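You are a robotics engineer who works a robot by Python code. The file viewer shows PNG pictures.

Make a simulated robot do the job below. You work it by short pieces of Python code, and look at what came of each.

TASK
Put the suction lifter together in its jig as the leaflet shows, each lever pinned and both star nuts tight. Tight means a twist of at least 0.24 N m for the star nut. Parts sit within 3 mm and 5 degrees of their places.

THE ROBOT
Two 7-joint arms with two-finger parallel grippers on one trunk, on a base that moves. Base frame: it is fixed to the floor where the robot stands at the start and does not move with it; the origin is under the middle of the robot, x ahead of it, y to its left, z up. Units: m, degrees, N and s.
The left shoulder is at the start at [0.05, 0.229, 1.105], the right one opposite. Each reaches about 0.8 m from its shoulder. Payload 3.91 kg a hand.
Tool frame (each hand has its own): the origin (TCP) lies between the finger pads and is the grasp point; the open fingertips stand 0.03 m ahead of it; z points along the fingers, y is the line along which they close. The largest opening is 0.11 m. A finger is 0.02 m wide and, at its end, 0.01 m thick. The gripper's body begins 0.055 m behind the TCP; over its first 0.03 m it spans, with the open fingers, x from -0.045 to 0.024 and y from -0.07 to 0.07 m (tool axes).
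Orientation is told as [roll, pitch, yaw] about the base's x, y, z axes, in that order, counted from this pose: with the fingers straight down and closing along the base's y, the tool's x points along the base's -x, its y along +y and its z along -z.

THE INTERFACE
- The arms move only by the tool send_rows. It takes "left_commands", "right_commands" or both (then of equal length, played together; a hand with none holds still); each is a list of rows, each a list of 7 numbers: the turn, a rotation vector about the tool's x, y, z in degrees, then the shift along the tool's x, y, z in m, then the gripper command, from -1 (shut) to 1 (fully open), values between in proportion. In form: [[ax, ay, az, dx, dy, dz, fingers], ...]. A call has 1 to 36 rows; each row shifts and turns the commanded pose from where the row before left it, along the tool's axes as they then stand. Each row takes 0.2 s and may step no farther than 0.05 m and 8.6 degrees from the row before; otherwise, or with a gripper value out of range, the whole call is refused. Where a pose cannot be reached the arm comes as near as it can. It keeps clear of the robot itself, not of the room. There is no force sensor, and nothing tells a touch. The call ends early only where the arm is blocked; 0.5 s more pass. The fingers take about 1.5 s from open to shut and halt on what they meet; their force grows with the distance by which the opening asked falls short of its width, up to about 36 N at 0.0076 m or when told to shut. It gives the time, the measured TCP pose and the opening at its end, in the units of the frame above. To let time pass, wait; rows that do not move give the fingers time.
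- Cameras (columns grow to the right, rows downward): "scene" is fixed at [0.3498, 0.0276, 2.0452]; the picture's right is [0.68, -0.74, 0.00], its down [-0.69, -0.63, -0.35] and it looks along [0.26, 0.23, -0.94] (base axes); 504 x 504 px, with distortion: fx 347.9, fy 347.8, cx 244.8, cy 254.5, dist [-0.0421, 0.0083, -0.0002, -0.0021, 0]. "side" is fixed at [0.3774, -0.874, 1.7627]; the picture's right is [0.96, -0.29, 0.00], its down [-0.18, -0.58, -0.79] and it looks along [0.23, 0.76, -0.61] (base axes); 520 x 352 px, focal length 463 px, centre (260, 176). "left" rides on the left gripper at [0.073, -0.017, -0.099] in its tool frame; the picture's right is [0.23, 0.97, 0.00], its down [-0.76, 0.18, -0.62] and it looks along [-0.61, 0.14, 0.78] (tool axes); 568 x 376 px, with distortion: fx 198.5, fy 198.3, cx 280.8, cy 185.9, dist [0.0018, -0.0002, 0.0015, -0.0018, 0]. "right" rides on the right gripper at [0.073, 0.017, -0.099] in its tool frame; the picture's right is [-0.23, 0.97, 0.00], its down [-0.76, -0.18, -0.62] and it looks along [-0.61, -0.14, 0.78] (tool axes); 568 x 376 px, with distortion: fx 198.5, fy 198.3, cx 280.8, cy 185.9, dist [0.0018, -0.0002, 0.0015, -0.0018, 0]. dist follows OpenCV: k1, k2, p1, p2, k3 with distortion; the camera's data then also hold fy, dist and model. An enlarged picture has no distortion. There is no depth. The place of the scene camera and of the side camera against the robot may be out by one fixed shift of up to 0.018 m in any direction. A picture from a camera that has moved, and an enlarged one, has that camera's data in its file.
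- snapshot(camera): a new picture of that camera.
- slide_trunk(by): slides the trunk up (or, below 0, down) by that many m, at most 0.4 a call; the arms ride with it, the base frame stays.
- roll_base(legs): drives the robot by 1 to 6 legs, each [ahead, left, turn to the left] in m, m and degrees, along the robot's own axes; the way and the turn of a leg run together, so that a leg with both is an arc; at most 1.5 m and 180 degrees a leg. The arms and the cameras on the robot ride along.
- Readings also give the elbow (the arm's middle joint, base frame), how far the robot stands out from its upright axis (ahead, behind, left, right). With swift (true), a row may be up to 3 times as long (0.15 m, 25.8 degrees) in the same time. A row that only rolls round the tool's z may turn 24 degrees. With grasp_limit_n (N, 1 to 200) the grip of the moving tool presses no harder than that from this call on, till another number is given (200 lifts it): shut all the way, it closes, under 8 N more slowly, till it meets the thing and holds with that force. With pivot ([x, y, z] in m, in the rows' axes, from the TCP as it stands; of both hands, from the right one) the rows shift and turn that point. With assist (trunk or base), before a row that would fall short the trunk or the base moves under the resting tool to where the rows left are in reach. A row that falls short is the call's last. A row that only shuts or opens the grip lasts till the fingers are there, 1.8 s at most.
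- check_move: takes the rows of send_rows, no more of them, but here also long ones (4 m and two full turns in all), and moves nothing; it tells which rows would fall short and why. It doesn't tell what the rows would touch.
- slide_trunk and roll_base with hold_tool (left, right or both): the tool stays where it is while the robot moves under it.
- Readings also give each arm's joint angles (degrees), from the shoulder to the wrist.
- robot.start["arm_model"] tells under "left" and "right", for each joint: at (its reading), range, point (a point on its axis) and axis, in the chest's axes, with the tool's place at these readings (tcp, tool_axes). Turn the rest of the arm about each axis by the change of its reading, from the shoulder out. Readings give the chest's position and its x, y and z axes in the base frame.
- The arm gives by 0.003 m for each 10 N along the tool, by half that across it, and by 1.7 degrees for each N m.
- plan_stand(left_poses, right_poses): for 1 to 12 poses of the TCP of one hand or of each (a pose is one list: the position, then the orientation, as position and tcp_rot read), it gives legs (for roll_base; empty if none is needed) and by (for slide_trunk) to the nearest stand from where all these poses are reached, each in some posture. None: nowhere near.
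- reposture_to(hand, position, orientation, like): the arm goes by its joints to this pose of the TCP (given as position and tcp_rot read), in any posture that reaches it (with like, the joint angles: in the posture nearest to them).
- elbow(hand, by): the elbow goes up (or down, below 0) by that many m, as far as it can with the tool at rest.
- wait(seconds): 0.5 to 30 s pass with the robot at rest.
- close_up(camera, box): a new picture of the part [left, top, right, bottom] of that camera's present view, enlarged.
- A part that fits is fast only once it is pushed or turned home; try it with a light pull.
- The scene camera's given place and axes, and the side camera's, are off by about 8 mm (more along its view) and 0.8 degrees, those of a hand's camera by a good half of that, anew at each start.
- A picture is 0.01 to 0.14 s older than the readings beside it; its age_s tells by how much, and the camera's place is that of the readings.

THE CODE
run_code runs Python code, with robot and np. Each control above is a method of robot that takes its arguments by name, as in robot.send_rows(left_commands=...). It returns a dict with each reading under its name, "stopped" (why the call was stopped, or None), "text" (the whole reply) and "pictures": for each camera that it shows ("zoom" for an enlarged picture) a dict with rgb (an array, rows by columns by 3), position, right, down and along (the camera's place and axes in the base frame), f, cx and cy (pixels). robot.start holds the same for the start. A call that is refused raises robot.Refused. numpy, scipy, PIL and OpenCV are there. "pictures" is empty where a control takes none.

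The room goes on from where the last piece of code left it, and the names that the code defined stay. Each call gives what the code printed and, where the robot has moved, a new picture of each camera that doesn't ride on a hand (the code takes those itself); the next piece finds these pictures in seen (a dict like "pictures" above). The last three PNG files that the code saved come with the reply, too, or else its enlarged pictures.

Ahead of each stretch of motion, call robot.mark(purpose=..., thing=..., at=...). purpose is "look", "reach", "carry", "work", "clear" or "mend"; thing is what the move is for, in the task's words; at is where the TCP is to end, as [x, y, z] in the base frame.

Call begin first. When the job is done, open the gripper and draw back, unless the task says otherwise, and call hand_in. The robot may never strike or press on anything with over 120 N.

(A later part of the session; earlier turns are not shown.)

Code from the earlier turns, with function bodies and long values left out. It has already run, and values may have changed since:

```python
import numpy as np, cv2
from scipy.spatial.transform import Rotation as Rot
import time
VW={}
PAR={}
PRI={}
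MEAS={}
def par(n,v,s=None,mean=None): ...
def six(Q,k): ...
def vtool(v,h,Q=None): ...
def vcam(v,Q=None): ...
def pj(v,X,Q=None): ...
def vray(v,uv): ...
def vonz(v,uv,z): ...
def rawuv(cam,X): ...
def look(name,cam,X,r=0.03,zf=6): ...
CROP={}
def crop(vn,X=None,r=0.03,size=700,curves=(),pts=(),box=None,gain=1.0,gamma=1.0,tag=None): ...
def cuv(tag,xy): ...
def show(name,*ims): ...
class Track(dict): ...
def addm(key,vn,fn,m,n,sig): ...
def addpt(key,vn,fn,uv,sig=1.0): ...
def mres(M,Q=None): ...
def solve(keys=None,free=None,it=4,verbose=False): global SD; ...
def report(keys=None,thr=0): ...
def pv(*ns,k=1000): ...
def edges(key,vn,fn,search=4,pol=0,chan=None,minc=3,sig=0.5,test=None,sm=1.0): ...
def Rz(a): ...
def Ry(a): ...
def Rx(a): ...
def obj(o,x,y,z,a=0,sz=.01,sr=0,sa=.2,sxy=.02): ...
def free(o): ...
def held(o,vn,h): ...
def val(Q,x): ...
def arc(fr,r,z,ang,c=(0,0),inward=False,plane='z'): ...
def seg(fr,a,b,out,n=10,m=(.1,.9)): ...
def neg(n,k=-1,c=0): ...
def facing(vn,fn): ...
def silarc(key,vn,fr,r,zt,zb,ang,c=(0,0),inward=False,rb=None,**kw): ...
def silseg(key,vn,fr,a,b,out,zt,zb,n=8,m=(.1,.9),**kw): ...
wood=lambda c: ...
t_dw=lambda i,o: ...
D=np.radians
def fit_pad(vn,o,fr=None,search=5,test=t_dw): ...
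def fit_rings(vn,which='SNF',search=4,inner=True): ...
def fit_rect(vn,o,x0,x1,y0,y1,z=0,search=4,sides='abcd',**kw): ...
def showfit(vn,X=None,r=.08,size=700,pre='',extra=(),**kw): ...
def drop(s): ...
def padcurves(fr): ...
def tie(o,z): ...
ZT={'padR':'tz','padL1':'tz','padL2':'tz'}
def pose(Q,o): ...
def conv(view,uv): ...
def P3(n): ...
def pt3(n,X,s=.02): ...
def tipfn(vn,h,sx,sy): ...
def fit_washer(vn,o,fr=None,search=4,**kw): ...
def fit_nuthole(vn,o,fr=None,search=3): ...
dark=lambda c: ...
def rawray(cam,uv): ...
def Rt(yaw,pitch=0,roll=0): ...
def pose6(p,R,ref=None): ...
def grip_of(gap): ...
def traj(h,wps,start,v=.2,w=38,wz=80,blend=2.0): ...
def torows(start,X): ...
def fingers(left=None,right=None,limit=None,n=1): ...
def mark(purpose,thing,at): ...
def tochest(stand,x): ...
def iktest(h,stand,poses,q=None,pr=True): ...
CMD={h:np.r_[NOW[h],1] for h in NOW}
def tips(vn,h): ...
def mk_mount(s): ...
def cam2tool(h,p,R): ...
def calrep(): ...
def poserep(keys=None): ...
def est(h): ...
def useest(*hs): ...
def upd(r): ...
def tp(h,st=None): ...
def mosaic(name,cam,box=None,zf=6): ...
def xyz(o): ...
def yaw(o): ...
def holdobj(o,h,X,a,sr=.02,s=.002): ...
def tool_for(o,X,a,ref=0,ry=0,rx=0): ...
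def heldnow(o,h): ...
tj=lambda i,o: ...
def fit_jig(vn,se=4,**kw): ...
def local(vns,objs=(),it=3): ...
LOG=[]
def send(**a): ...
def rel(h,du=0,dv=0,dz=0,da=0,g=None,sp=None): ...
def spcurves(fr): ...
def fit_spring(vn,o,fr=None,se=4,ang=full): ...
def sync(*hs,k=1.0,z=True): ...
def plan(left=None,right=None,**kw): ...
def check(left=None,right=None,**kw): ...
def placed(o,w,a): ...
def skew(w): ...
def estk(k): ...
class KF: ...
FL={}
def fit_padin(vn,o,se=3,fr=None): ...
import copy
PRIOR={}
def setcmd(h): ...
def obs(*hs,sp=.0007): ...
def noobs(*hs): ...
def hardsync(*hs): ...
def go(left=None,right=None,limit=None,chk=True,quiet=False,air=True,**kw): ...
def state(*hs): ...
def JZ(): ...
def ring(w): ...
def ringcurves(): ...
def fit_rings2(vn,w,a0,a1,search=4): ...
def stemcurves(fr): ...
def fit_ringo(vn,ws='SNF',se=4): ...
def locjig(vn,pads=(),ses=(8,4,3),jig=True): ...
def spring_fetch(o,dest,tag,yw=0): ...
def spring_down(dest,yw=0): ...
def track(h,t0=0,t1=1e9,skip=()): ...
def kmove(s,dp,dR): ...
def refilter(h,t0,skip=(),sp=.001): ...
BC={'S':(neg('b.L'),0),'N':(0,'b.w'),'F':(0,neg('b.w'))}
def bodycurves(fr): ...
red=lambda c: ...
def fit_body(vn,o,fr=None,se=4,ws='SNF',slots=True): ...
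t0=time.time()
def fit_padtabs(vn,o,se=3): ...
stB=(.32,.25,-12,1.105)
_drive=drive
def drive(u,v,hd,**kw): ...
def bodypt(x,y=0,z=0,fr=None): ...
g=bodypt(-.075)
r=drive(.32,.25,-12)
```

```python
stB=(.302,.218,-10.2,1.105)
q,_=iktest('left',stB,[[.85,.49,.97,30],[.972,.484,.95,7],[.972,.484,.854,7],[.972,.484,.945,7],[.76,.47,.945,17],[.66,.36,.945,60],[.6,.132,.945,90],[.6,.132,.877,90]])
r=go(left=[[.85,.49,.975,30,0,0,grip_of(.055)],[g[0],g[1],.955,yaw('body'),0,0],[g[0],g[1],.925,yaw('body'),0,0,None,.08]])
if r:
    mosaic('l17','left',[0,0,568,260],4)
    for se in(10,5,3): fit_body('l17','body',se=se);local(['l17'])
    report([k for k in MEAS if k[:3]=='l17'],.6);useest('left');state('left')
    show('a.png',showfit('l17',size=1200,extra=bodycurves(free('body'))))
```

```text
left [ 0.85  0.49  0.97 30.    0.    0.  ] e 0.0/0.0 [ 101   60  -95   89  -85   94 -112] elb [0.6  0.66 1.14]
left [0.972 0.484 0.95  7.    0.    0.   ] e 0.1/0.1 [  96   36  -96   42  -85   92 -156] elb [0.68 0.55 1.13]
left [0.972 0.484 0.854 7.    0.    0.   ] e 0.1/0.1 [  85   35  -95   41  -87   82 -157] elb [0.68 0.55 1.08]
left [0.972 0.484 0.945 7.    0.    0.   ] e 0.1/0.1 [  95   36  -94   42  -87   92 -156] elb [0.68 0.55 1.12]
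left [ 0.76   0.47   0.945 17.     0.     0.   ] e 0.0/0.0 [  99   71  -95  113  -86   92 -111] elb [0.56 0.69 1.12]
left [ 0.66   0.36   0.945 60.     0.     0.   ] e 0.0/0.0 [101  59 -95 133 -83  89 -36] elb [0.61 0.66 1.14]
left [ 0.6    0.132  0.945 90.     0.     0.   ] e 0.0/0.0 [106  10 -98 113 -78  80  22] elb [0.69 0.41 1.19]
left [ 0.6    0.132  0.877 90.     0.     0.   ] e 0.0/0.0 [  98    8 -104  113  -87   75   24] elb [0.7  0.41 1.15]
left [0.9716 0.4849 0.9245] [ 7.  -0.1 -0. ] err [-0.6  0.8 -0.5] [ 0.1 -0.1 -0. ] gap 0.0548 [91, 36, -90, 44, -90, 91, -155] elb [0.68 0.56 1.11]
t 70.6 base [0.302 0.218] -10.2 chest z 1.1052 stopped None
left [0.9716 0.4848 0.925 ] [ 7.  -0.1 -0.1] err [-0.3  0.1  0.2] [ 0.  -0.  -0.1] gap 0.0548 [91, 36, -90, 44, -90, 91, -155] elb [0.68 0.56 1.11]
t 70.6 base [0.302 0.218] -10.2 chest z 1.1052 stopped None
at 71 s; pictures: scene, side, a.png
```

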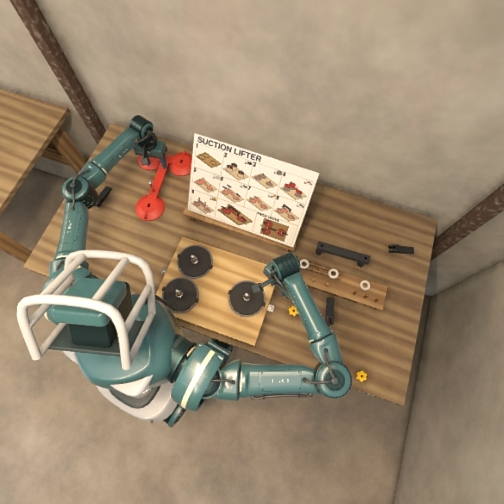

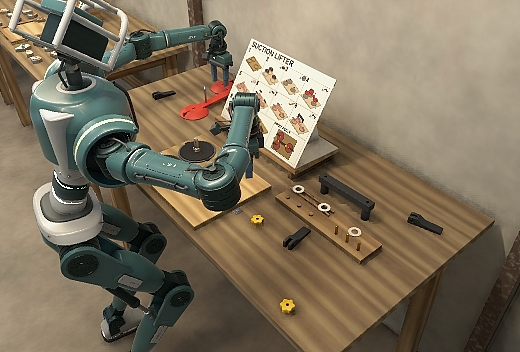

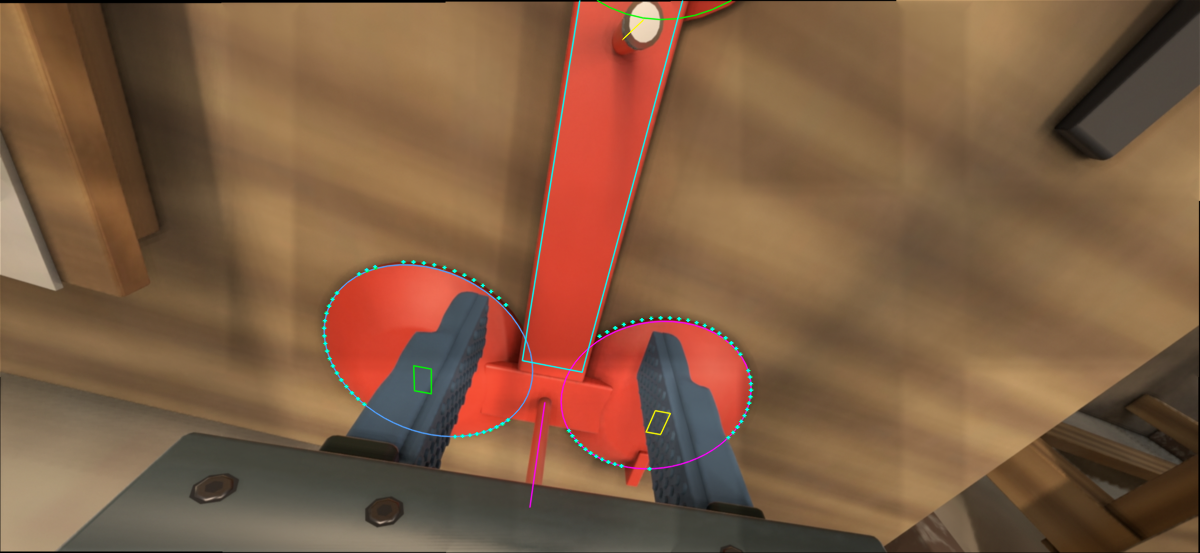

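```python
obs('left',sp=.0008)
g=bodypt(-.075)
go(left=[[g[0],g[1],.87,yaw('body'),0,0,None,.1],[g[0],g[1],.8555,yaw('body'),0,0,None,.04]])
fingers(left=-1,limit=200)
par('b.bw',.018,.002)
def fit_beam(vn,o,fr=None,se=4,x=(-.165,-.05)):
    fr=fr or free(o);n=0
    for s in(1,-1): n+=silseg(vn+':'+o+':beam%d'%s,vn,fr,(x[0],neg('b.bw',s)),(x[1],neg('b.bw',s)),(0,s),'b.h',None,24,(0,1),search=se,pol=-1,chan=[.5,-.5,0],minc=3,test=lambda i,o:red(i)&~red(o)&(o[:,0]>=o[:,1]-4))
    return n
mosaic('l18','left',[60,0,500,250],4)
holdobj('hB','left',xyz('body'),yaw('body'),sr=.002)
for se in(10,5,3):
    fit_body('l18','hB',held('hB','l18','left'),se,slots=False);fit_beam('l18','hB',held('hB','l18','left'),se)
    solve([k for k in MEAS if ':hB' in k],free=lambda n:n[:2]=='hB' or n=='b.bw')
report([k for k in MEAS if ':hB' in k]);pv('b.bw',*['hB.'+t for t in('x','y','z','a','rx','ry')])
mark('carry','body',[.6,.132,.945])
show('a.png',showfit('l18',size=900,extra=bodycurves(held('hB','l18','left'))))
# clearance of the planned path to the leaflet stand
wp=[[None,None,.89,None,0,0,None,.06],[.955,.49,.945,8,0,0,None,.1],[.76,.47,.95,17,0,0,None,.15],[.66,.36,.95,60,0,0,None,.15],[.6,.16,.95,88,0,0,None,.15],[.6,.132,.945,90,0,0,None,.05]]
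X,_=plan(left=wp);m=9
for x in X['left']:
    for c in((.075,.067),(.075,-.067),(-.15,0)):
        p=x[:2]+Rz(D(x[3]))[:2,:2]@c;d=np.hypot(max(.81-p[0],0),max(p[1]-.325,0))-.058;m=min(m,d)
print('clearance',m,len(X['left']),check(left=wp))
```

```text
left [0.9717 0.4841 0.8545] [ 7.  -0.2 -0. ] err [-0.5 -0.  -1. ] [ 0.2 -0.2 -0. ] gap 0.0548 [84, 36, -90, 42, -91, 84, -156] elb [0.68 0.55 1.08]
t 72.3 base [0.302 0.218] -10.2 chest z 1.1051 stopped None
gaps 0.036 0.0362 t 73.1 None
   l18:hB:rimNt 10 med 0.16 mean -0.09
   l18:hB:rimNb 11 med 0.23 mean 0.02
   l18:hB:rimFt 9 med 0.21 mean -0.06
   l18:hB:rimFb 14 med 0.28 mean 0.33
   l18:hB:beam1 22 med 0.14 mean 0.04
   l18:hB:beam-1 19 med 0.11 mean -0.19
b.bw=17.63(0.03) hB.x=75.93(0.04) hB.y=-0.36(0.02) hB.z=-35.56(0.05) hB.a=-0.12(0.01) hB.rx=0.07(0.02) hB.ry=0.16(0.07)
clearance 0.02144934389413234 30 True
at 73 s; pictures: scene, side, a.png
```

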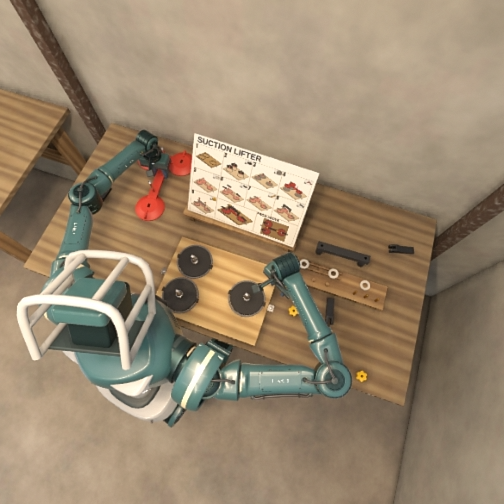

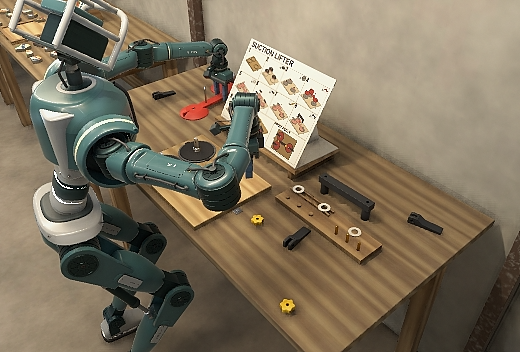

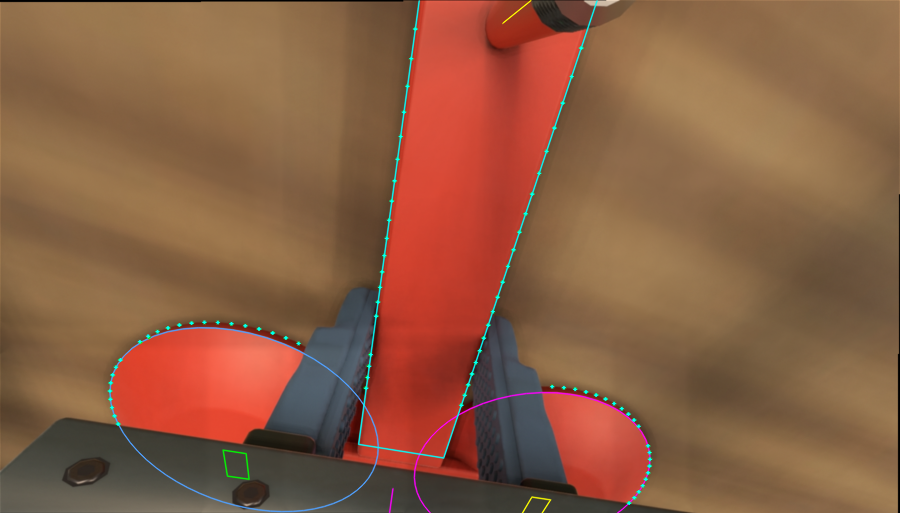

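```python
def bodytarget():
    n,f,s=xyz('pN'),xyz('pF'),xyz('pS');A=np.array([[0,.067],[0,-.067],[-.225,0]]);B=np.array([n[:2],f[:2],s[:2]])
    a=A-A.mean(0);b=B-B.mean(0);th=np.arctan2((a[:,0]*b[:,1]-a[:,1]*b[:,0]).sum(),(a*b).sum());o=B.mean(0)-Rz(th)[:2,:2]@A.mean(0)
    print('stem misfit mm',np.round((B-(A@Rz(th)[:2,:2].T+o))*1e3,2).tolist());return np.r_[o,JZ()+.006],np.degrees(th)
bo,ba=bodytarget();t=tool_for('hB',bo+[0,0,.056],ba,90);print(bo,ba,t)
wp=[[None,None,.89,None,0,0,None,.06],[.955,.49,.945,8,0,0,None,.1],[.76,.475,.95,17,0,0,None,.15],[.655,.37,.95,60,0,0,None,.15],[.6,.16,.95,88,0,0,None,.15],[t[0],t[1],.947,t[3],0,0,None,.05],[*t[:4],0,0,None,.03]]
r=go(left=wp)
mosaic('l19','left',[0,0,568,250],4);mosaic('r19','right',[150,0,568,200],4);mosaic('sc19','scene',[150,230,290,345]);mosaic('si19','side',[140,110,270,225])
show('a.png',crop('l19',size=750,curves=bodycurves(held('hB','l19','left'))),crop('r19',size=750,curves=bodycurves(held('hB','r19','left'))))
show('b.png',crop('sc19',size=750,curves=bodycurves(held('hB','sc19','left'))),crop('si19',size=750,curves=bodycurves(held('hB','si19','left'))))
```

```text
stem misfit mm [[0.17, 0.74], [-0.43, -0.14], [0.26, -0.61]]
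[0.6003 0.207  0.8433] 89.8039607475649 [ 0.5998  0.1309  0.9346 89.9271 -0.1629 -0.0663]
left [0.5976 0.1303 0.9346] [89.9 -0.3 -0. ] err [-2.3 -0.6 -0.1] [-0.1 -0.3 -0. ] gap 0.0359 [97, 9, -92, 113, -84, 86, 24] elb [0.7  0.41 1.14]
t 80.2 base [0.302 0.218] -10.2 chest z 1.1045 stopped None
at 80 s; pictures: scene, side, a.png, b.png
```

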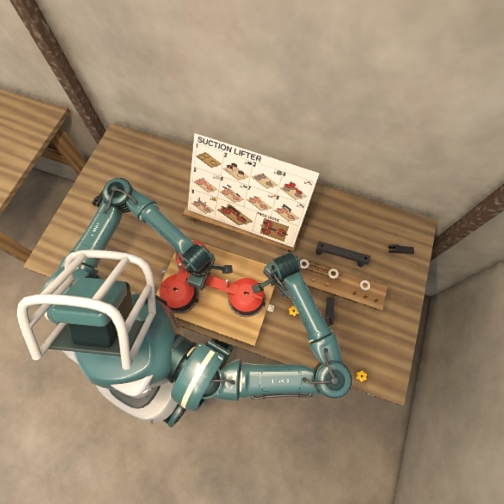

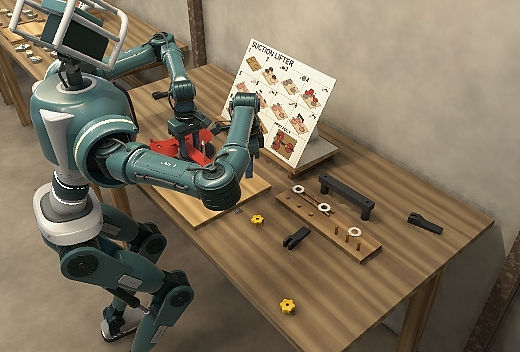

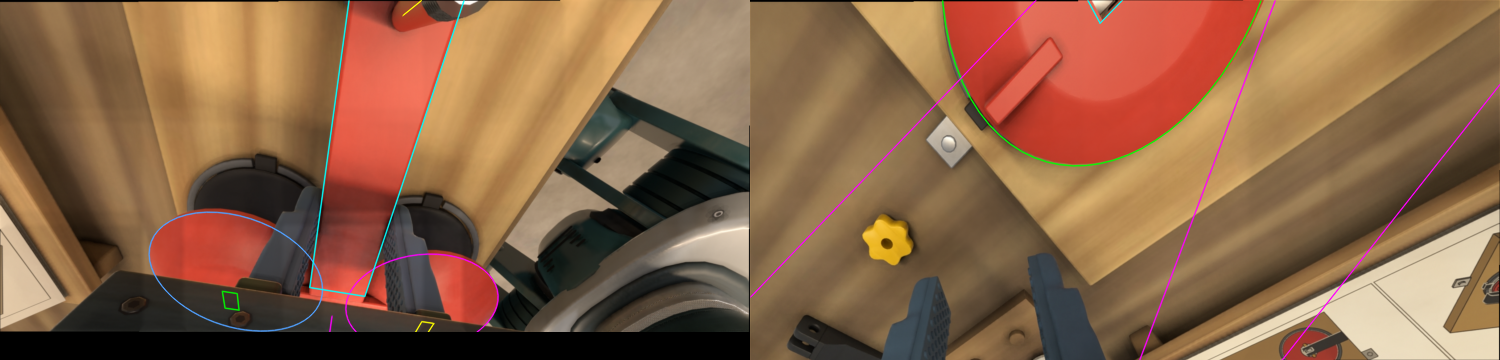

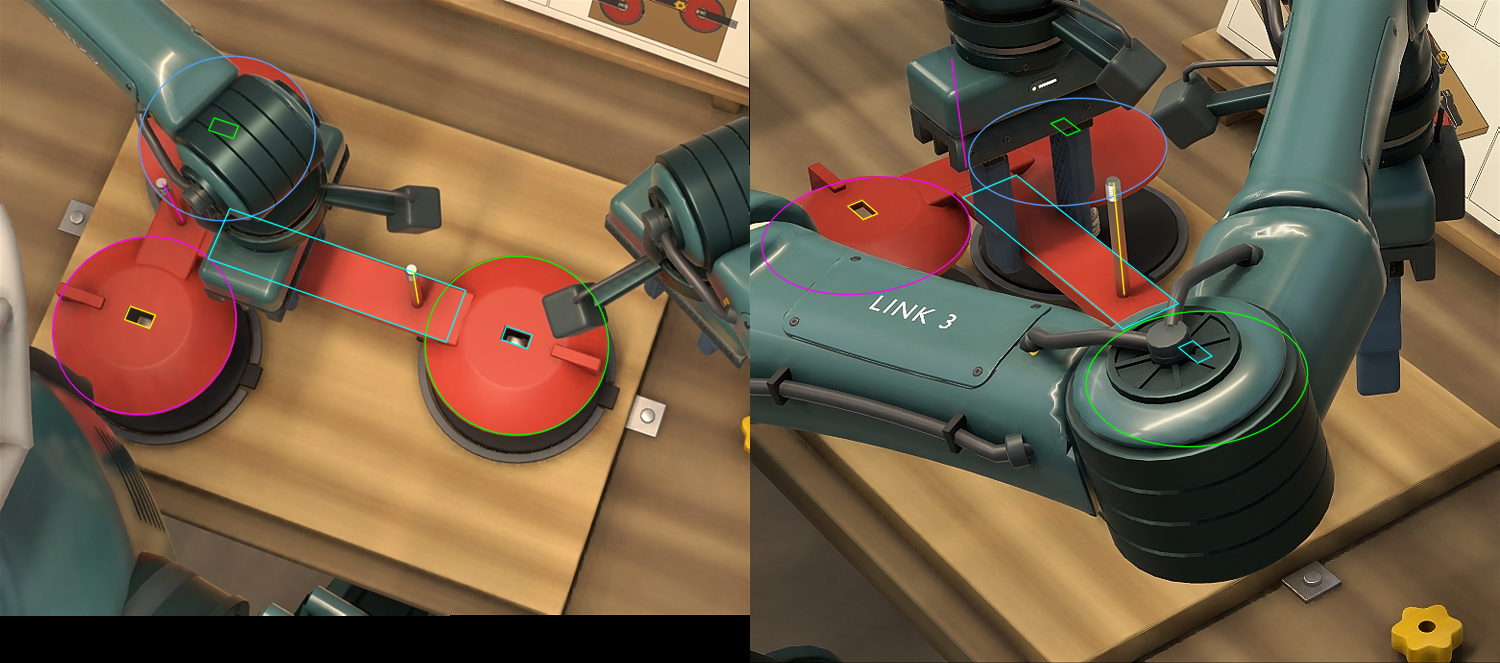

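```python
drop(':hB')
for t_ in('rx','ry'): PRI['hB.'+t_]=(PAR['hB.'+t_],.02)
def bodyloc(n,ses=(8,4,3),cs=('l','r','sc','si')):
    vs=[c+str(n) for c in cs]
    for se in ses:
        for vn in vs:
            fit_body(vn,'hB',held('hB',vn,'left'),se,slots=vn[0]=='s',ws='SN' if vn[:2]=='sc' else('NF' if vn[:2]=='si' or vn[0]=='l' else'S'))
            if vn[0]=='l': fit_beam(vn,'hB',held('hB',vn,'left'),se);fit_ringo(vn,'NF',se)
            if vn[0] in'lr': fit_jig(vn,se)
            if vn[0]=='r': fit_nuthole(vn,'nut1',search=se)
        local(vs,['hB'],it=2)
    report([k for k in MEAS if MEAS[k]['v'] in vs],.7);useest('left')
    x=heldnow('hB','left');print('body',x,'dz',x[2]-bo[2])
    p,R=held('hB',vs[0],'left')(PAR)
    for w in'NFS': print(w,np.round((p+R@[val(PAR,BC[w][0]),val(PAR,BC[w][1]),.018]-xyz('p'+w)-[0,0,.0555])*1e3,2))
bodyloc(19);pv(*['hB.'+t for t in('x','y','z','a','rx','ry')]);state('left')
show('a.png',showfit('l19',size=750),showfit('sc19',size=600))
```

```text
l19:hB:rimNt 6 med 0.81 mean -0.32
   l19:ringo2Ft 6 med 0.80 mean 0.43
   l19:ringo2Fb 8 med 0.79 mean 0.81
   si19:hB:rimNt 12 med 1.20 mean -1.00
body [ 0.5983  0.2069  0.8994 89.7221 -0.1429 -0.0341] dz 0.05610791435245599
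N [-2.25 -0.78 24.57]
F [-1.66 -0.09 24.65]
S [-2.67  0.18 24.05]
hB.x=76.03(0.03) hB.y=-0.36(0.02) hB.z=-35.55(0.05) hB.a=-0.16(0.01) hB.rx=0.09(0.02) hB.ry=-0.08(0.04)
left [0.5977 0.1308 0.9349] [89.9 -0.1 -0.1] err [-1.1 -0.1  0.6] [ 0.   0.  -0.1] gap 0.0359 [97, 9, -92, 113, -84, 86, 24] elb [0.7  0.41 1.14]
t 80.2 base [0.302 0.218] -10.2 chest z 1.1045 stopped None
at 80 s; pictures: a.png
```

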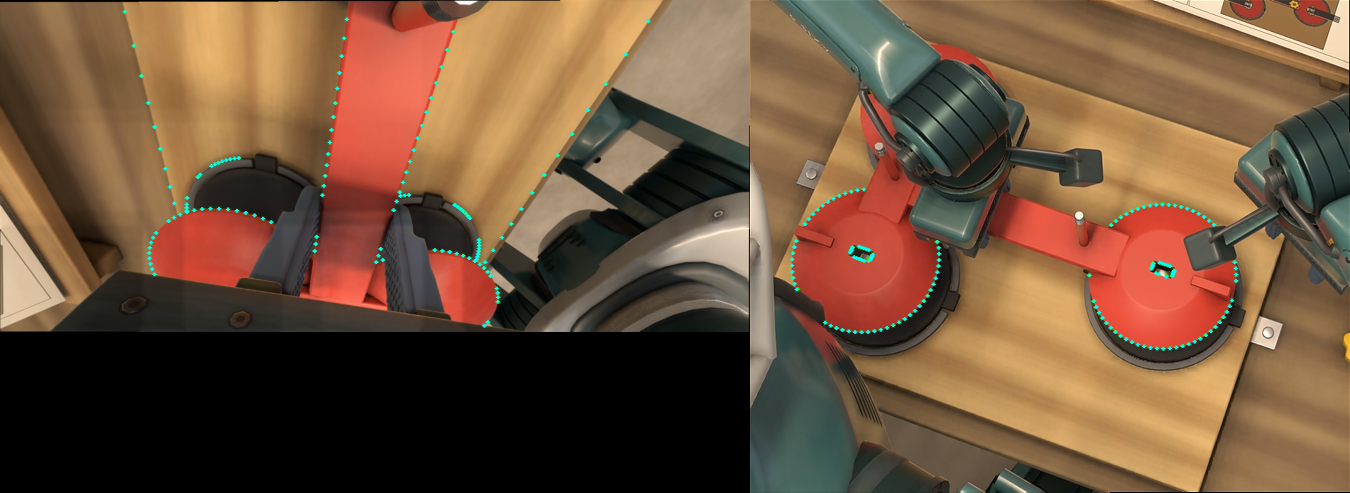

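```python
obs('left',sp=.001)
t=tool_for('hB',bo+[0,0,.0375],ba,90);print(t)
go(left=[list(t)],v=.02,blend=1,quiet=True)
def bodyviews(n):
    mosaic('l%d'%n,'left',[0,0,568,250],4);mosaic('r%d'%n,'right',[150,0,568,200],4);mosaic('sc%d'%n,'scene',[150,245,290,335]);mosaic('si%d'%n,'side',[140,120,225,180])
bodyviews(20);drop(':hB');bodyloc(20);state('left')
def slotshow(n):
    ims=[]
    for vn,w in(('sc%d'%n,'N'),('sc%d'%n,'S'),('si%d'%n,'N'),('r%d'%n,'S')):
        ims.append(crop(vn,xyz('p'+w)+[0,0,.058],.016,350,gamma=.8,curves=[stemcurves(free('p'+w))[2]]))
    show('a.png',*ims)
slotshow(20)
```

```text
[ 0.5999  0.131   0.9165 89.9619  0.0804 -0.0889]
   l20:hB:rimNt 8 med 0.93 mean -0.64
   l20:ringo2Nb 9 med 0.91 mean 0.64
   l20:ringo2Ft 5 med 1.07 mean 0.71
   l20:ringo2Fb 8 med 1.14 mean 1.10
   sc20:hB:rimSb 29 med 0.73 mean 0.14
   sc20:hB:slotSb 5 med 1.36 mean 1.17
   sc20:hB:slotSc 5 med 0.99 mean -0.99
   sc20:hB:slotSd 5 med 1.06 mean 1.06
   sc20:hB:slotNb 5 med 1.03 mean 1.02
   si20:hB:rimNt 9 med 1.04 mean -0.76
body [ 0.5998  0.2076  0.8807 89.7224 -0.2012 -0.0501] dz 0.03739481317552551
N [-0.74 -0.03  5.84]
F [-0.15  0.66  5.95]
S [-1.15  0.93  5.1 ]
left [0.5992 0.1315 0.916 ] [89.9 -0.2 -0.1] err [-0.6  0.5 -0.3] [-0.1 -0.2 -0. ] gap 0.0359 [96, 9, -94, 113, -86, 85, 24] elb [0.7  0.41 1.13]
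t 81.7 base [0.302 0.218] -10.2 chest z 1.1044 stopped None
at 82 s; pictures: scene, side, a.png
```

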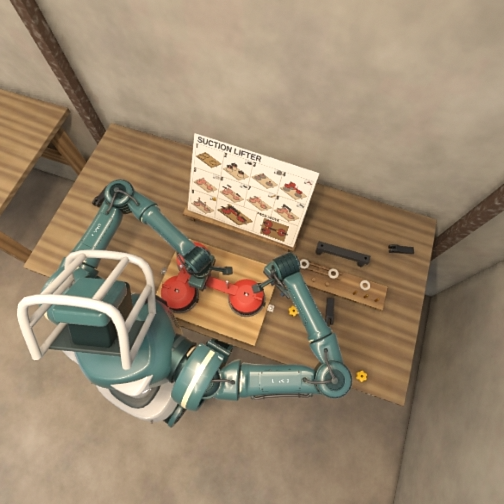

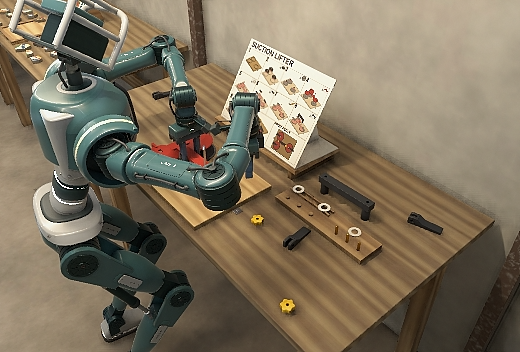

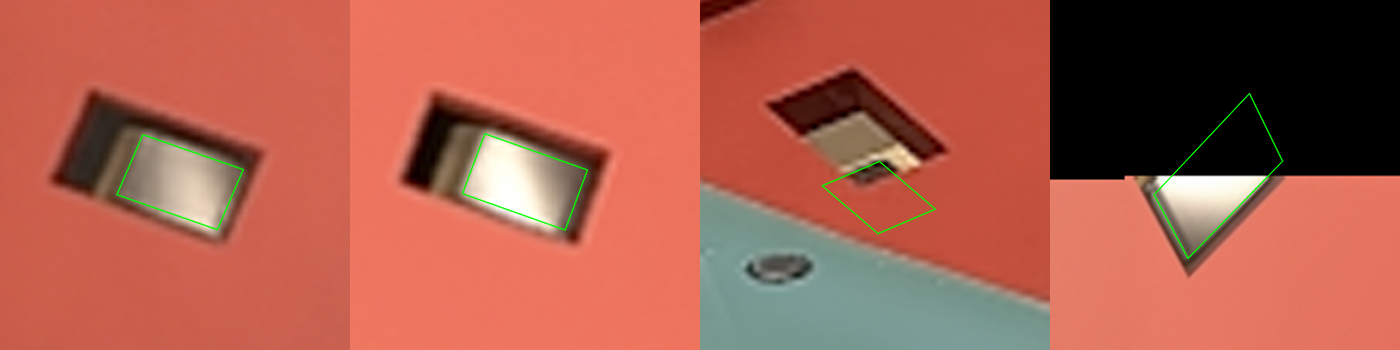

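```python
def relc(h,du=0,dv=0,dz=0,da=0,dp=0,dr=0,g=None,sp=None): c=CMD[h];return [c[0]+du,c[1]+dv,c[2]+dz,c[3]+da,c[4]+dp,c[5]+dr,g,sp]
go(left=[relc('left',.0006,-.0005,-.001,.1,.1,sp=.005),relc('left',.0006,-.0005,-.012,.1,.1,sp=.01)],blend=1,air=False,quiet=True)
bodyviews(21);drop(':hB')
def bodyloc2(n,**kw):
    global fit_body
    _f=fit_body
    fit_body=lambda *a,**k:_f(*a,**{**k,'slots':False})
    try: bodyloc(n,**kw)
    finally: fit_body=_f
bodyloc2(21);state('left');slotshow(21)
```

```text
l21:ringo2Nb 9 med 1.08 mean 1.04
   sc21:hB:rimSt 22 med 0.77 mean -0.46
   sc21:hB:rimSb 29 med 0.89 mean -0.01
body [ 0.6001  0.2068  0.868  89.8208  0.2558 -0.1946] dz 0.024717997195810026
N [-0.46 -0.83 -7.01]
F [ 0.13  0.09 -6.55]
S [-0.49  0.25 -5.78]
left [0.5995 0.1311 0.904 ] [89.9  0.3 -0.2] err [-0.8  0.5 -0.4] [-0.1  0.2 -0.2] gap 0.0359 [94, 10, -96, 114, -88, 84, 24] elb [0.7  0.41 1.13]
t 83.8 base [0.302 0.218] -10.2 chest z 1.1045 stopped None
at 84 s; pictures: scene, side, a.png
```

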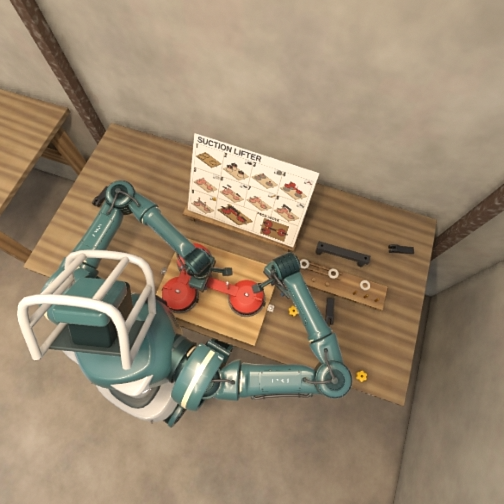

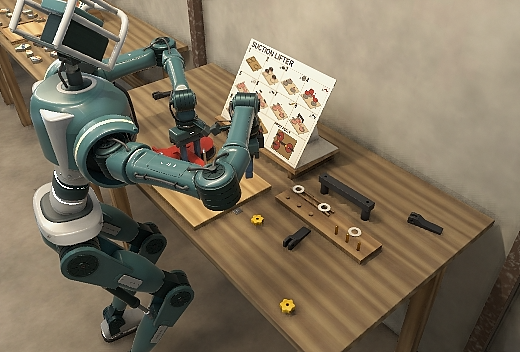

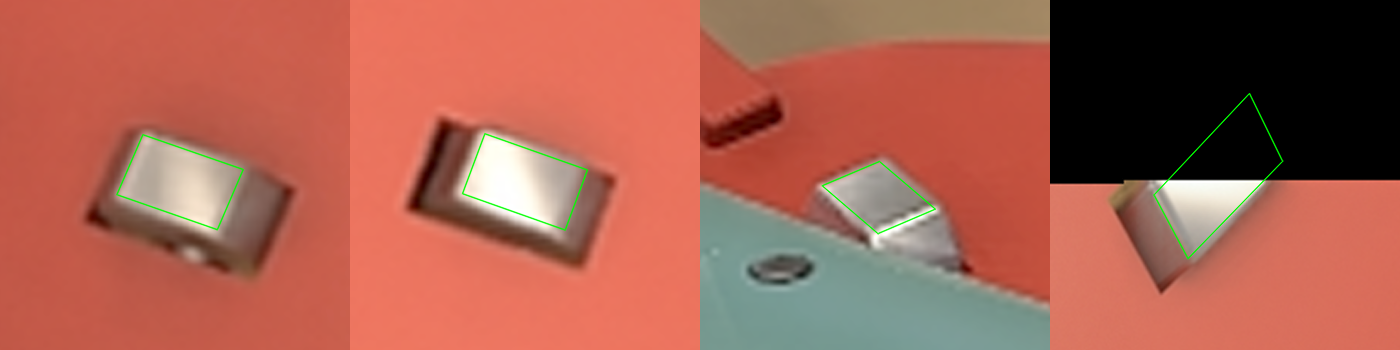

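```python
go(left=[relc('left',.0002,0,-.021,0,-.1,sp=.025),relc('left',.0002,0,-.0252,0,-.1,sp=.01)],blend=1,air=False,quiet=True)
bodyviews(22);drop(':hB');bodyloc2(22);state('left')
show('a.png',crop('l22',size=750),crop('si22',size=600))
```

```text
l22:ringo2Nb 9 med 1.54 mean 1.45
   l22:ringo2Fb 9 med 1.04 mean 0.74
   sc22:hB:rimSb 29 med 0.79 mean -0.03
   si22:hB:rimNt 4 med 0.78 mean 0.45
body [ 0.6     0.2075  0.8448 89.8099 -0.1386  0.1076] dz 0.0014965938262148093
N [ -0.44  -0.25 -29.88]
F [  0.15   0.65 -30.13]
S [ -0.51   0.81 -30.55]
left [0.5996 0.1314 0.8802] [89.9 -0.2  0.1] err [-1.   0.9  1. ] [-0.1 -0.2  0.2] gap 0.0359 [92, 9, -98, 113, -91, 82, 24] elb [0.7  0.41 1.11]
t 85.5 base [0.302 0.218] -10.2 chest z 1.1045 stopped None
at 86 s; pictures: scene, side, a.png
```

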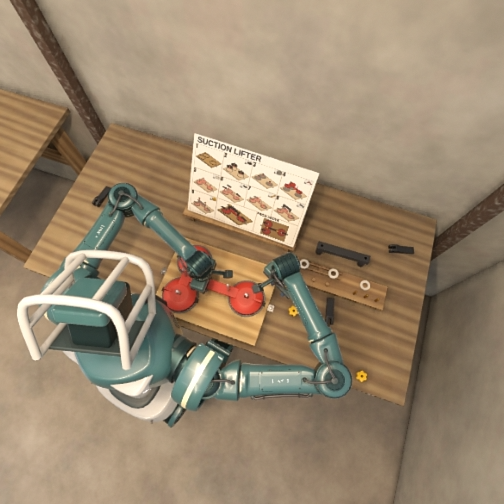

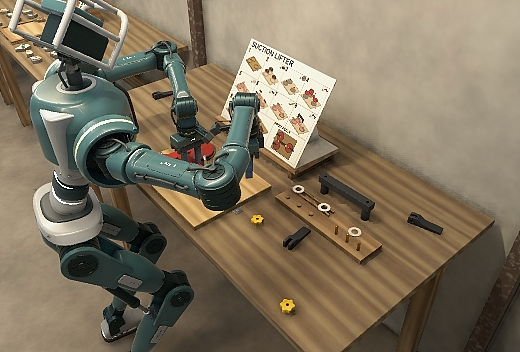

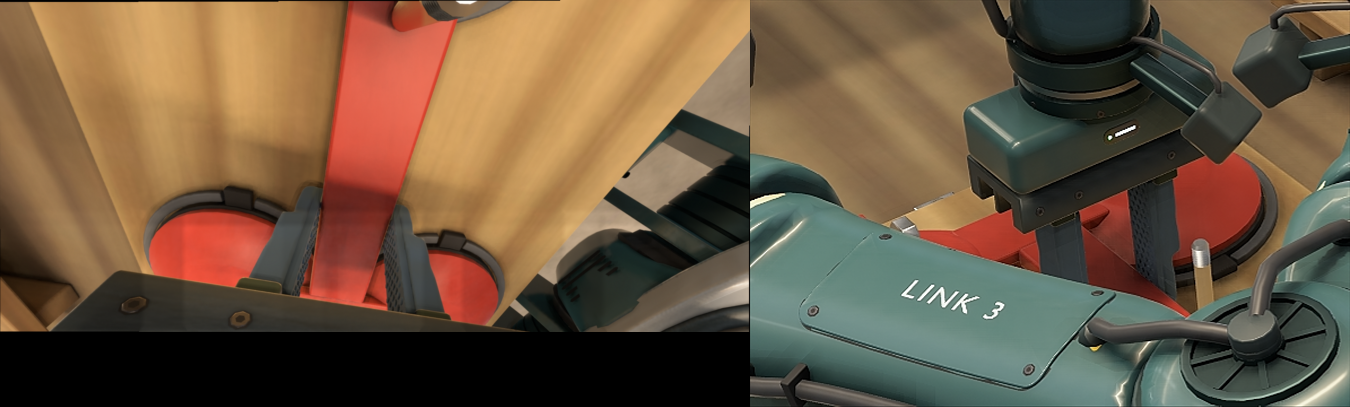

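```python
mosaic('si23','side',[140,75,190,115])
show('a.png',crop('si0',[.975,-.503,.83],.06,700,gamma=.7,tag='A'),crop('sc0',[.975,-.503,.83],.06,700,gamma=.7,tag='B'))
show('b.png',crop('si0',[.657,-.303,.83],.06,700,gamma=.7,tag='C'),crop('sc0',[.657,-.303,.83],.06,700,gamma=.7,tag='E'))
show('c.png',crop('si23',[.803,.673,.83],.06,500,gamma=.7,tag='F'),crop('sc0',[.803,.673,.83],.06,500,gamma=.7,tag='G'))
```

```text
at 86 s; pictures: a.png, b.png, c.png
```

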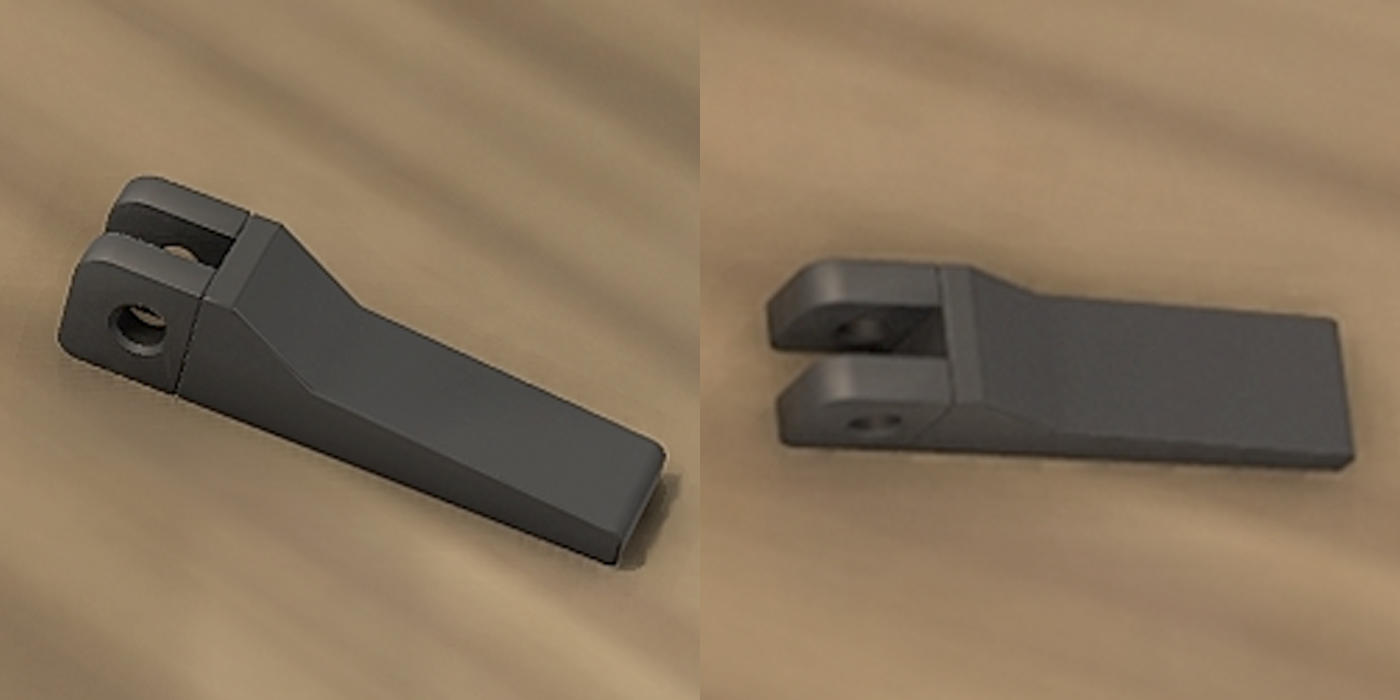

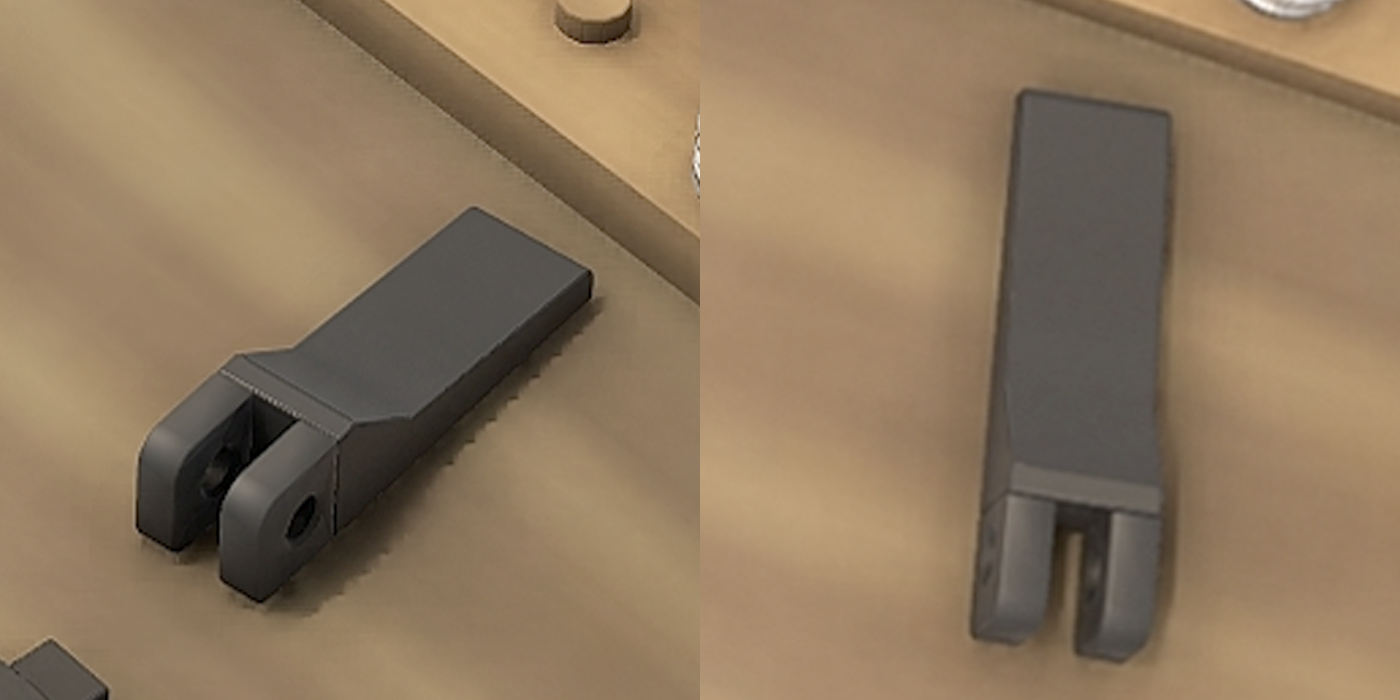

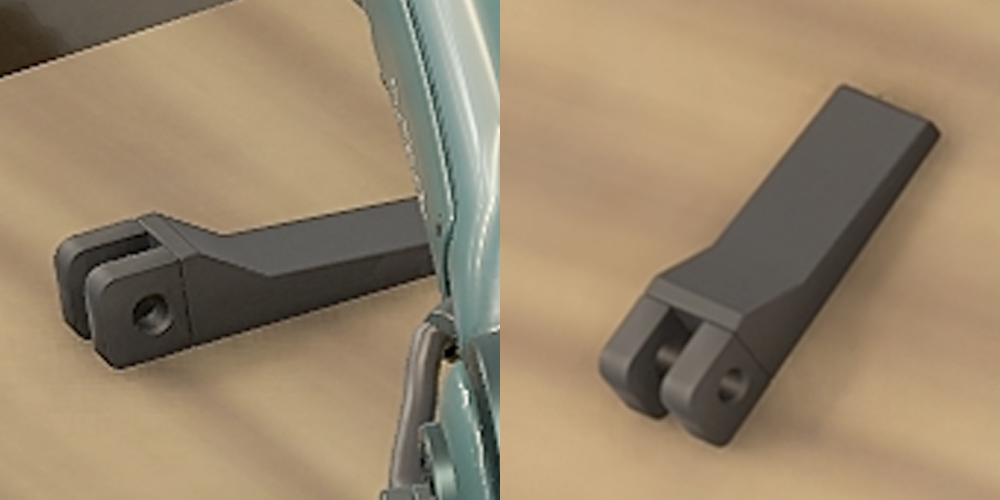

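```python
for n_,v_ in(('w',.013),('hz',.012),('sx',.01),('h',.025),('shx',.015),('kx',.032),('kz',.014),('tx',.085),('tz',.007),('fx',-.014),('g',.0046)): par('lv.'+n_,v_,.004)
obj('levR',.966,-.47,.82,-73);obj('levM',.62,-.315,.82,18);obj('levL',.77,.675,.82,-3)
for o in('levR','levM','levL'): ZT[o]='tz'
LP={'hole':(0,'lv.hz'),'sb':('lv.sx',0),'st':('lv.sx','lv.h'),'sh':('lv.shx','lv.h'),'kn':('lv.kx','lv.kz'),'tt':('lv.tx','lv.tz'),'tb':('lv.tx',0)}
def lvpt(fr,n,s):
    def f(Q):
        p,R=fr(Q);return p+R@np.array([val(Q,LP[n][0]),s*Q['lv.w'],val(Q,LP[n][1])])
    return f
CL={('A','levR'):[('hole',-1,136,328),('sb',-1,176,394),('st',-1,201,297),('st',1,251,212),('sh',-1,233,307),('sh',1,280,223),('kn',-1,313,391),('kn',1,358,303),('tt',-1,620,535),('tt',1,667,447),('tb',-1,616,567)],
('B','levR'):[('hole',-1,173,422),('st',-1,252,401),('st',1,240,264),('sh',-1,284,402),('sh',1,270,265),('tt',1,638,318),('tt',-1,655,455),('sb',-1,208,447)],
('C','levM'):[('hole',-1,303,517),('sb',-1,336,537),('st',-1,336,438),('st',1,221,370),('sh',-1,353,422),('sh',1,237,353),('kn',-1,413,418),('kn',1,295,349),('tt',1,473,205),('tt',-1,594,271)],
('E','levM'):[('st',1,310,492),('st',-1,460,518),('sh',1,314,463),('sh',-1,463,488),('tt',1,322,89),('tt',-1,472,113)],
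('F','levL'):[('hole',-1,152,313),('sb',-1,191,346),('st',-1,180,259),('st',1,139,217),('kn',-1,267,276),('kn',1,222,234)],
('G','levL'):[('hole',-1,233,386),('st',-1,236,330),('st',1,147,295),('sh',-1,247,312),('sh',1,159,276),('tt',1,344,83),('tt',-1,433,122)]}
for (tag,o),L_ in CL.items():
    for n,s,x,y in L_: addpt('lvclick:%s%s%d'%(tag,n,s),CROP[tag][0],lvpt(free(o),n,s),cuv(tag,(x,y)),.7)
ks=[k for k in MEAS if 'lvclick' in k];solve(ks,free=lambda n:n[:2]=='lv' or n[:3]=='lev',it=12);report(ks,.9)
pv(*['lv.'+n for n in('w','hz','sx','h','shx','kx','kz','tx','tz')]);
for o in('levR','levM','levL'): pv(o+'.x',o+'.y',o+'.a')
def levercurves(fr):
    p,R=fr(PAR);q=lambda n:PAR['lv.'+n];a=np.linspace(0,2*np.pi,30);b=np.linspace(0,np.pi/2,8);r=.007;C=[]
    head=np.r_[[[q('sx'),0],[q('fx'),0]],np.c_[q('fx')+r-r*np.cos(b),q('h')-r+r*np.sin(b)],[[q('sx'),q('h')]]]
    prof=np.r_[head,[[q('shx'),q('h')],[q('kx'),q('kz')],[q('tx'),q('tz')],[q('tx'),0],[q('sx'),0],[q('sx'),q('h')]]]
    for s in(1,-1): C+=[np.c_[prof[:,0],[s*q('w')]*len(prof),prof[:,1]],np.c_[head[:,0],[s*q('g')]*len(head),head[:,1]],np.c_[.0043*np.cos(a),0*a+s*q('w'),q('hz')+.0043*np.sin(a)]]
    return [c@R.T+p for c in C]
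show('a.png',crop('si0',[.657,-.303,.83],.06,500,gamma=.7,curves=levercurves(free('levM'))),crop('sc0',[.657,-.303,.83],.06,500,gamma=.7,curves=levercurves(free('levM'))),crop('r0',[.657,-.303,.83],.06,500,gamma=.7,curves=levercurves(free('levM'))))
```

```text
lvclick:Atb-1 2 med 1.12 mean -1.12
   lvclick:Bsb-1 2 med 1.60 mean -0.82
lv.w=12.57(0.08) lv.hz=11.75(0.31) lv.sx=9.05(0.24) lv.h=23.37(0.18) lv.shx=14.13(0.25) lv.kx=30.10(0.28) lv.kz=12.38(0.24) lv.tx=83.73(0.28) lv.tz=6.74(0.29)
levR.x=963.09(0.21) levR.y=-473.16(0.22) levR.a=-73.18(0.22)
levM.x=621.00(0.25) levM.y=-315.08(0.16) levM.a=9.77(0.20)
levL.x=769.23(0.27) levL.y=670.75(0.27) levL.a=-5.25(0.33)
at 86 s; pictures: a.png
```

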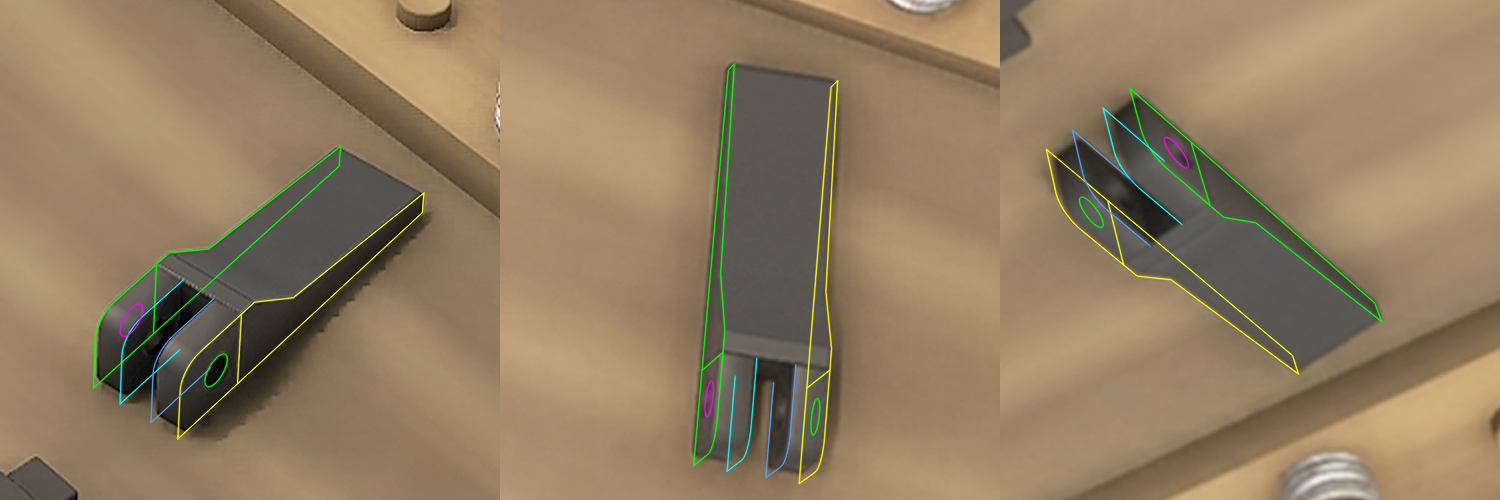

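```python
PAR['lv.fx']=-.0135
def lvgrip(o,x=.024,dz=.0325): p,R=pose(PAR,o);return p+R@[x,0,dz]
mark('clear','body',[.6,.131,.98]);fingers(left=grip_of(.052))
g=lvgrip('levL');mark('reach','lever',g)
r=go(left=[[None,None,.98],[.70,.48,.985,30,0,0,grip_of(.045)],[g[0],g[1],.94,yaw('levL'),0,0],[g[0],g[1],.895,yaw('levL'),0,0,None,.08]])
mosaic('l24','left',[130,20,430,240],4);mosaic('sc24','scene',[150,235,290,335]);mosaic('si24','side',[140,120,250,215]);mosaic('r24','right',[150,0,568,200],4)
def fit_lever(vn,o,fr=None,se=4,test=t_dw,parts='sfte',pol=1,x1=.08):
    fr=fr or free(o);k=vn+':'+o;n=0;kw=dict(search=se,pol=pol,test=test)
    for s in(1,-1):
        y=neg('lv.w',s);fc=facing(vn,seg(fr,(0,y,.01),(.03,y,.01),(0,s,0))).mean()
        if 's' in parts:
            if fc>0: n+=edges(k+':sb%d'%s,vn,seg(fr,(-.008,y,0.0003),(x1,y,0.0003),(0,s,0),24,(0,1)),**kw)
            else:
                n+=edges(k+':s1%d'%s,vn,seg(fr,(-.005,y,'lv.h'),('lv.shx',y,'lv.h'),(0,s,0),8),**kw)
                if x1>.04: n+=edges(k+':s3%d'%s,vn,seg(fr,('lv.kx',y,'lv.kz'),('lv.tx',y,'lv.tz'),(0,s,0),14),**kw)
        if 'f' in parts:
            a,b=neg('lv.g',s,s*.0015),neg('lv.w',s,-s*.0015)
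            if facing(vn,seg(fr,('lv.fx',a,.01),('lv.fx',b,.01),(-1,0,0))).mean()>.1: n+=edges(k+':f%d'%s,vn,seg(fr,('lv.fx',a,'lv.fz'),('lv.fx',b,'lv.fz'),(-1,0,0),6,(0,1)),**kw)
    if 'e' in parts:
        fc=facing(vn,seg(fr,('lv.tx',-.01,.003),('lv.tx',.01,.003),(1,0,0))).mean();z='lv.tz' if fc<0 else 0
        n+=edges(k+':e',vn,seg(fr,('lv.tx',-.01,z),('lv.tx',.01,z),(1,0,0),8,(0,1)),**kw)
    return n
par('lv.fz',.001,.0001)
for se in(12,6,3):
    fit_lever('l24','levL',se=se)
    for vn in('sc0','si0','r0','l0','r7'): fit_lever(vn,'levM',se=min(se,4))
    for vn in('sc0','si0'): fit_lever(vn,'levR',se=min(se,4))
    fit_lever('sc0','levL',se=min(se,4));k_=VW['l24']['key']['left']
    solve([k for k in MEAS if ':lev' in k or 'lvclick' in k],free=lambda n:n[:2]=='lv' or n[:3]=='lev' or n[:-1]==k_)
report([k for k in MEAS if ':lev' in k],.7)
pv(*['lv.'+n for n in('w','hz','sx','h','shx','kx','kz','tx','tz','fx')])
for o in('levR','levM','levL'): pv(o+'.x',o+'.y',o+'.a')
obj('B',.6,.207,.8448,89.8,sz=.003,sxy=.003,sr=.005)
for se in(4,3):
    for vn in('sc24','si24'): fit_body(vn,'B',se=se,slots=False)
    solve([k for k in MEAS if ':B:' in k],free=lambda n:n[:2]=='B.')
pv('B.x','B.y','B.z','B.a','B.rx','B.ry');print(JZ())
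show('a.png',showfit('l24',size=750,extra=levercurves(free('levL')),gamma=.8),showfit('sc24',size=750))
```

```text
gaps 0.0518 0.0362 t 86.1 None
left [0.7934 0.6684 0.8961] [-5.2  0.2 -0.1] err [ 0.3 -0.1  1.1] [ 0.   0.2 -0.1] gap 0.0448 [79, 83, -81, 89, -91, 87, -170] elb [0.5  0.73 1.1 ]
t 90.8 base [0.302 0.218] -10.2 chest z 1.1094 stopped None
   click:si_rack:levA 2 med 0.83 mean 0.28
   sc0:levM:s3-1 14 med 2.12 mean -1.98
   si0:levM:s11 8 med 1.06 mean 1.08
lv.w=12.96(0.02) lv.hz=11.82(0.27) lv.sx=9.02(0.24) lv.h=23.22(0.07) lv.shx=14.11(0.25) lv.kx=30.08(0.28) lv.kz=12.20(0.09) lv.tx=83.82(0.22) lv.tz=6.63(0.10) lv.fx=-12.03(0.21)
levR.x=963.09(0.10) levR.y=-473.28(0.20) levR.a=-73.34(0.10)
levM.x=620.89(0.21) levM.y=-314.66(0.06) levM.a=9.64(0.06)
levL.x=769.20(0.21) levL.y=671.34(0.09) levL.a=-5.29(0.09)
B.x=600.29(0.07) B.y=208.17(0.07) B.z=844.17(0.16) B.a=89.75(0.03) B.rx=-0.06(0.08) B.ry=-0.10(0.10)
0.8372987010122898
at 91 s; pictures: scene, side, a.png
```

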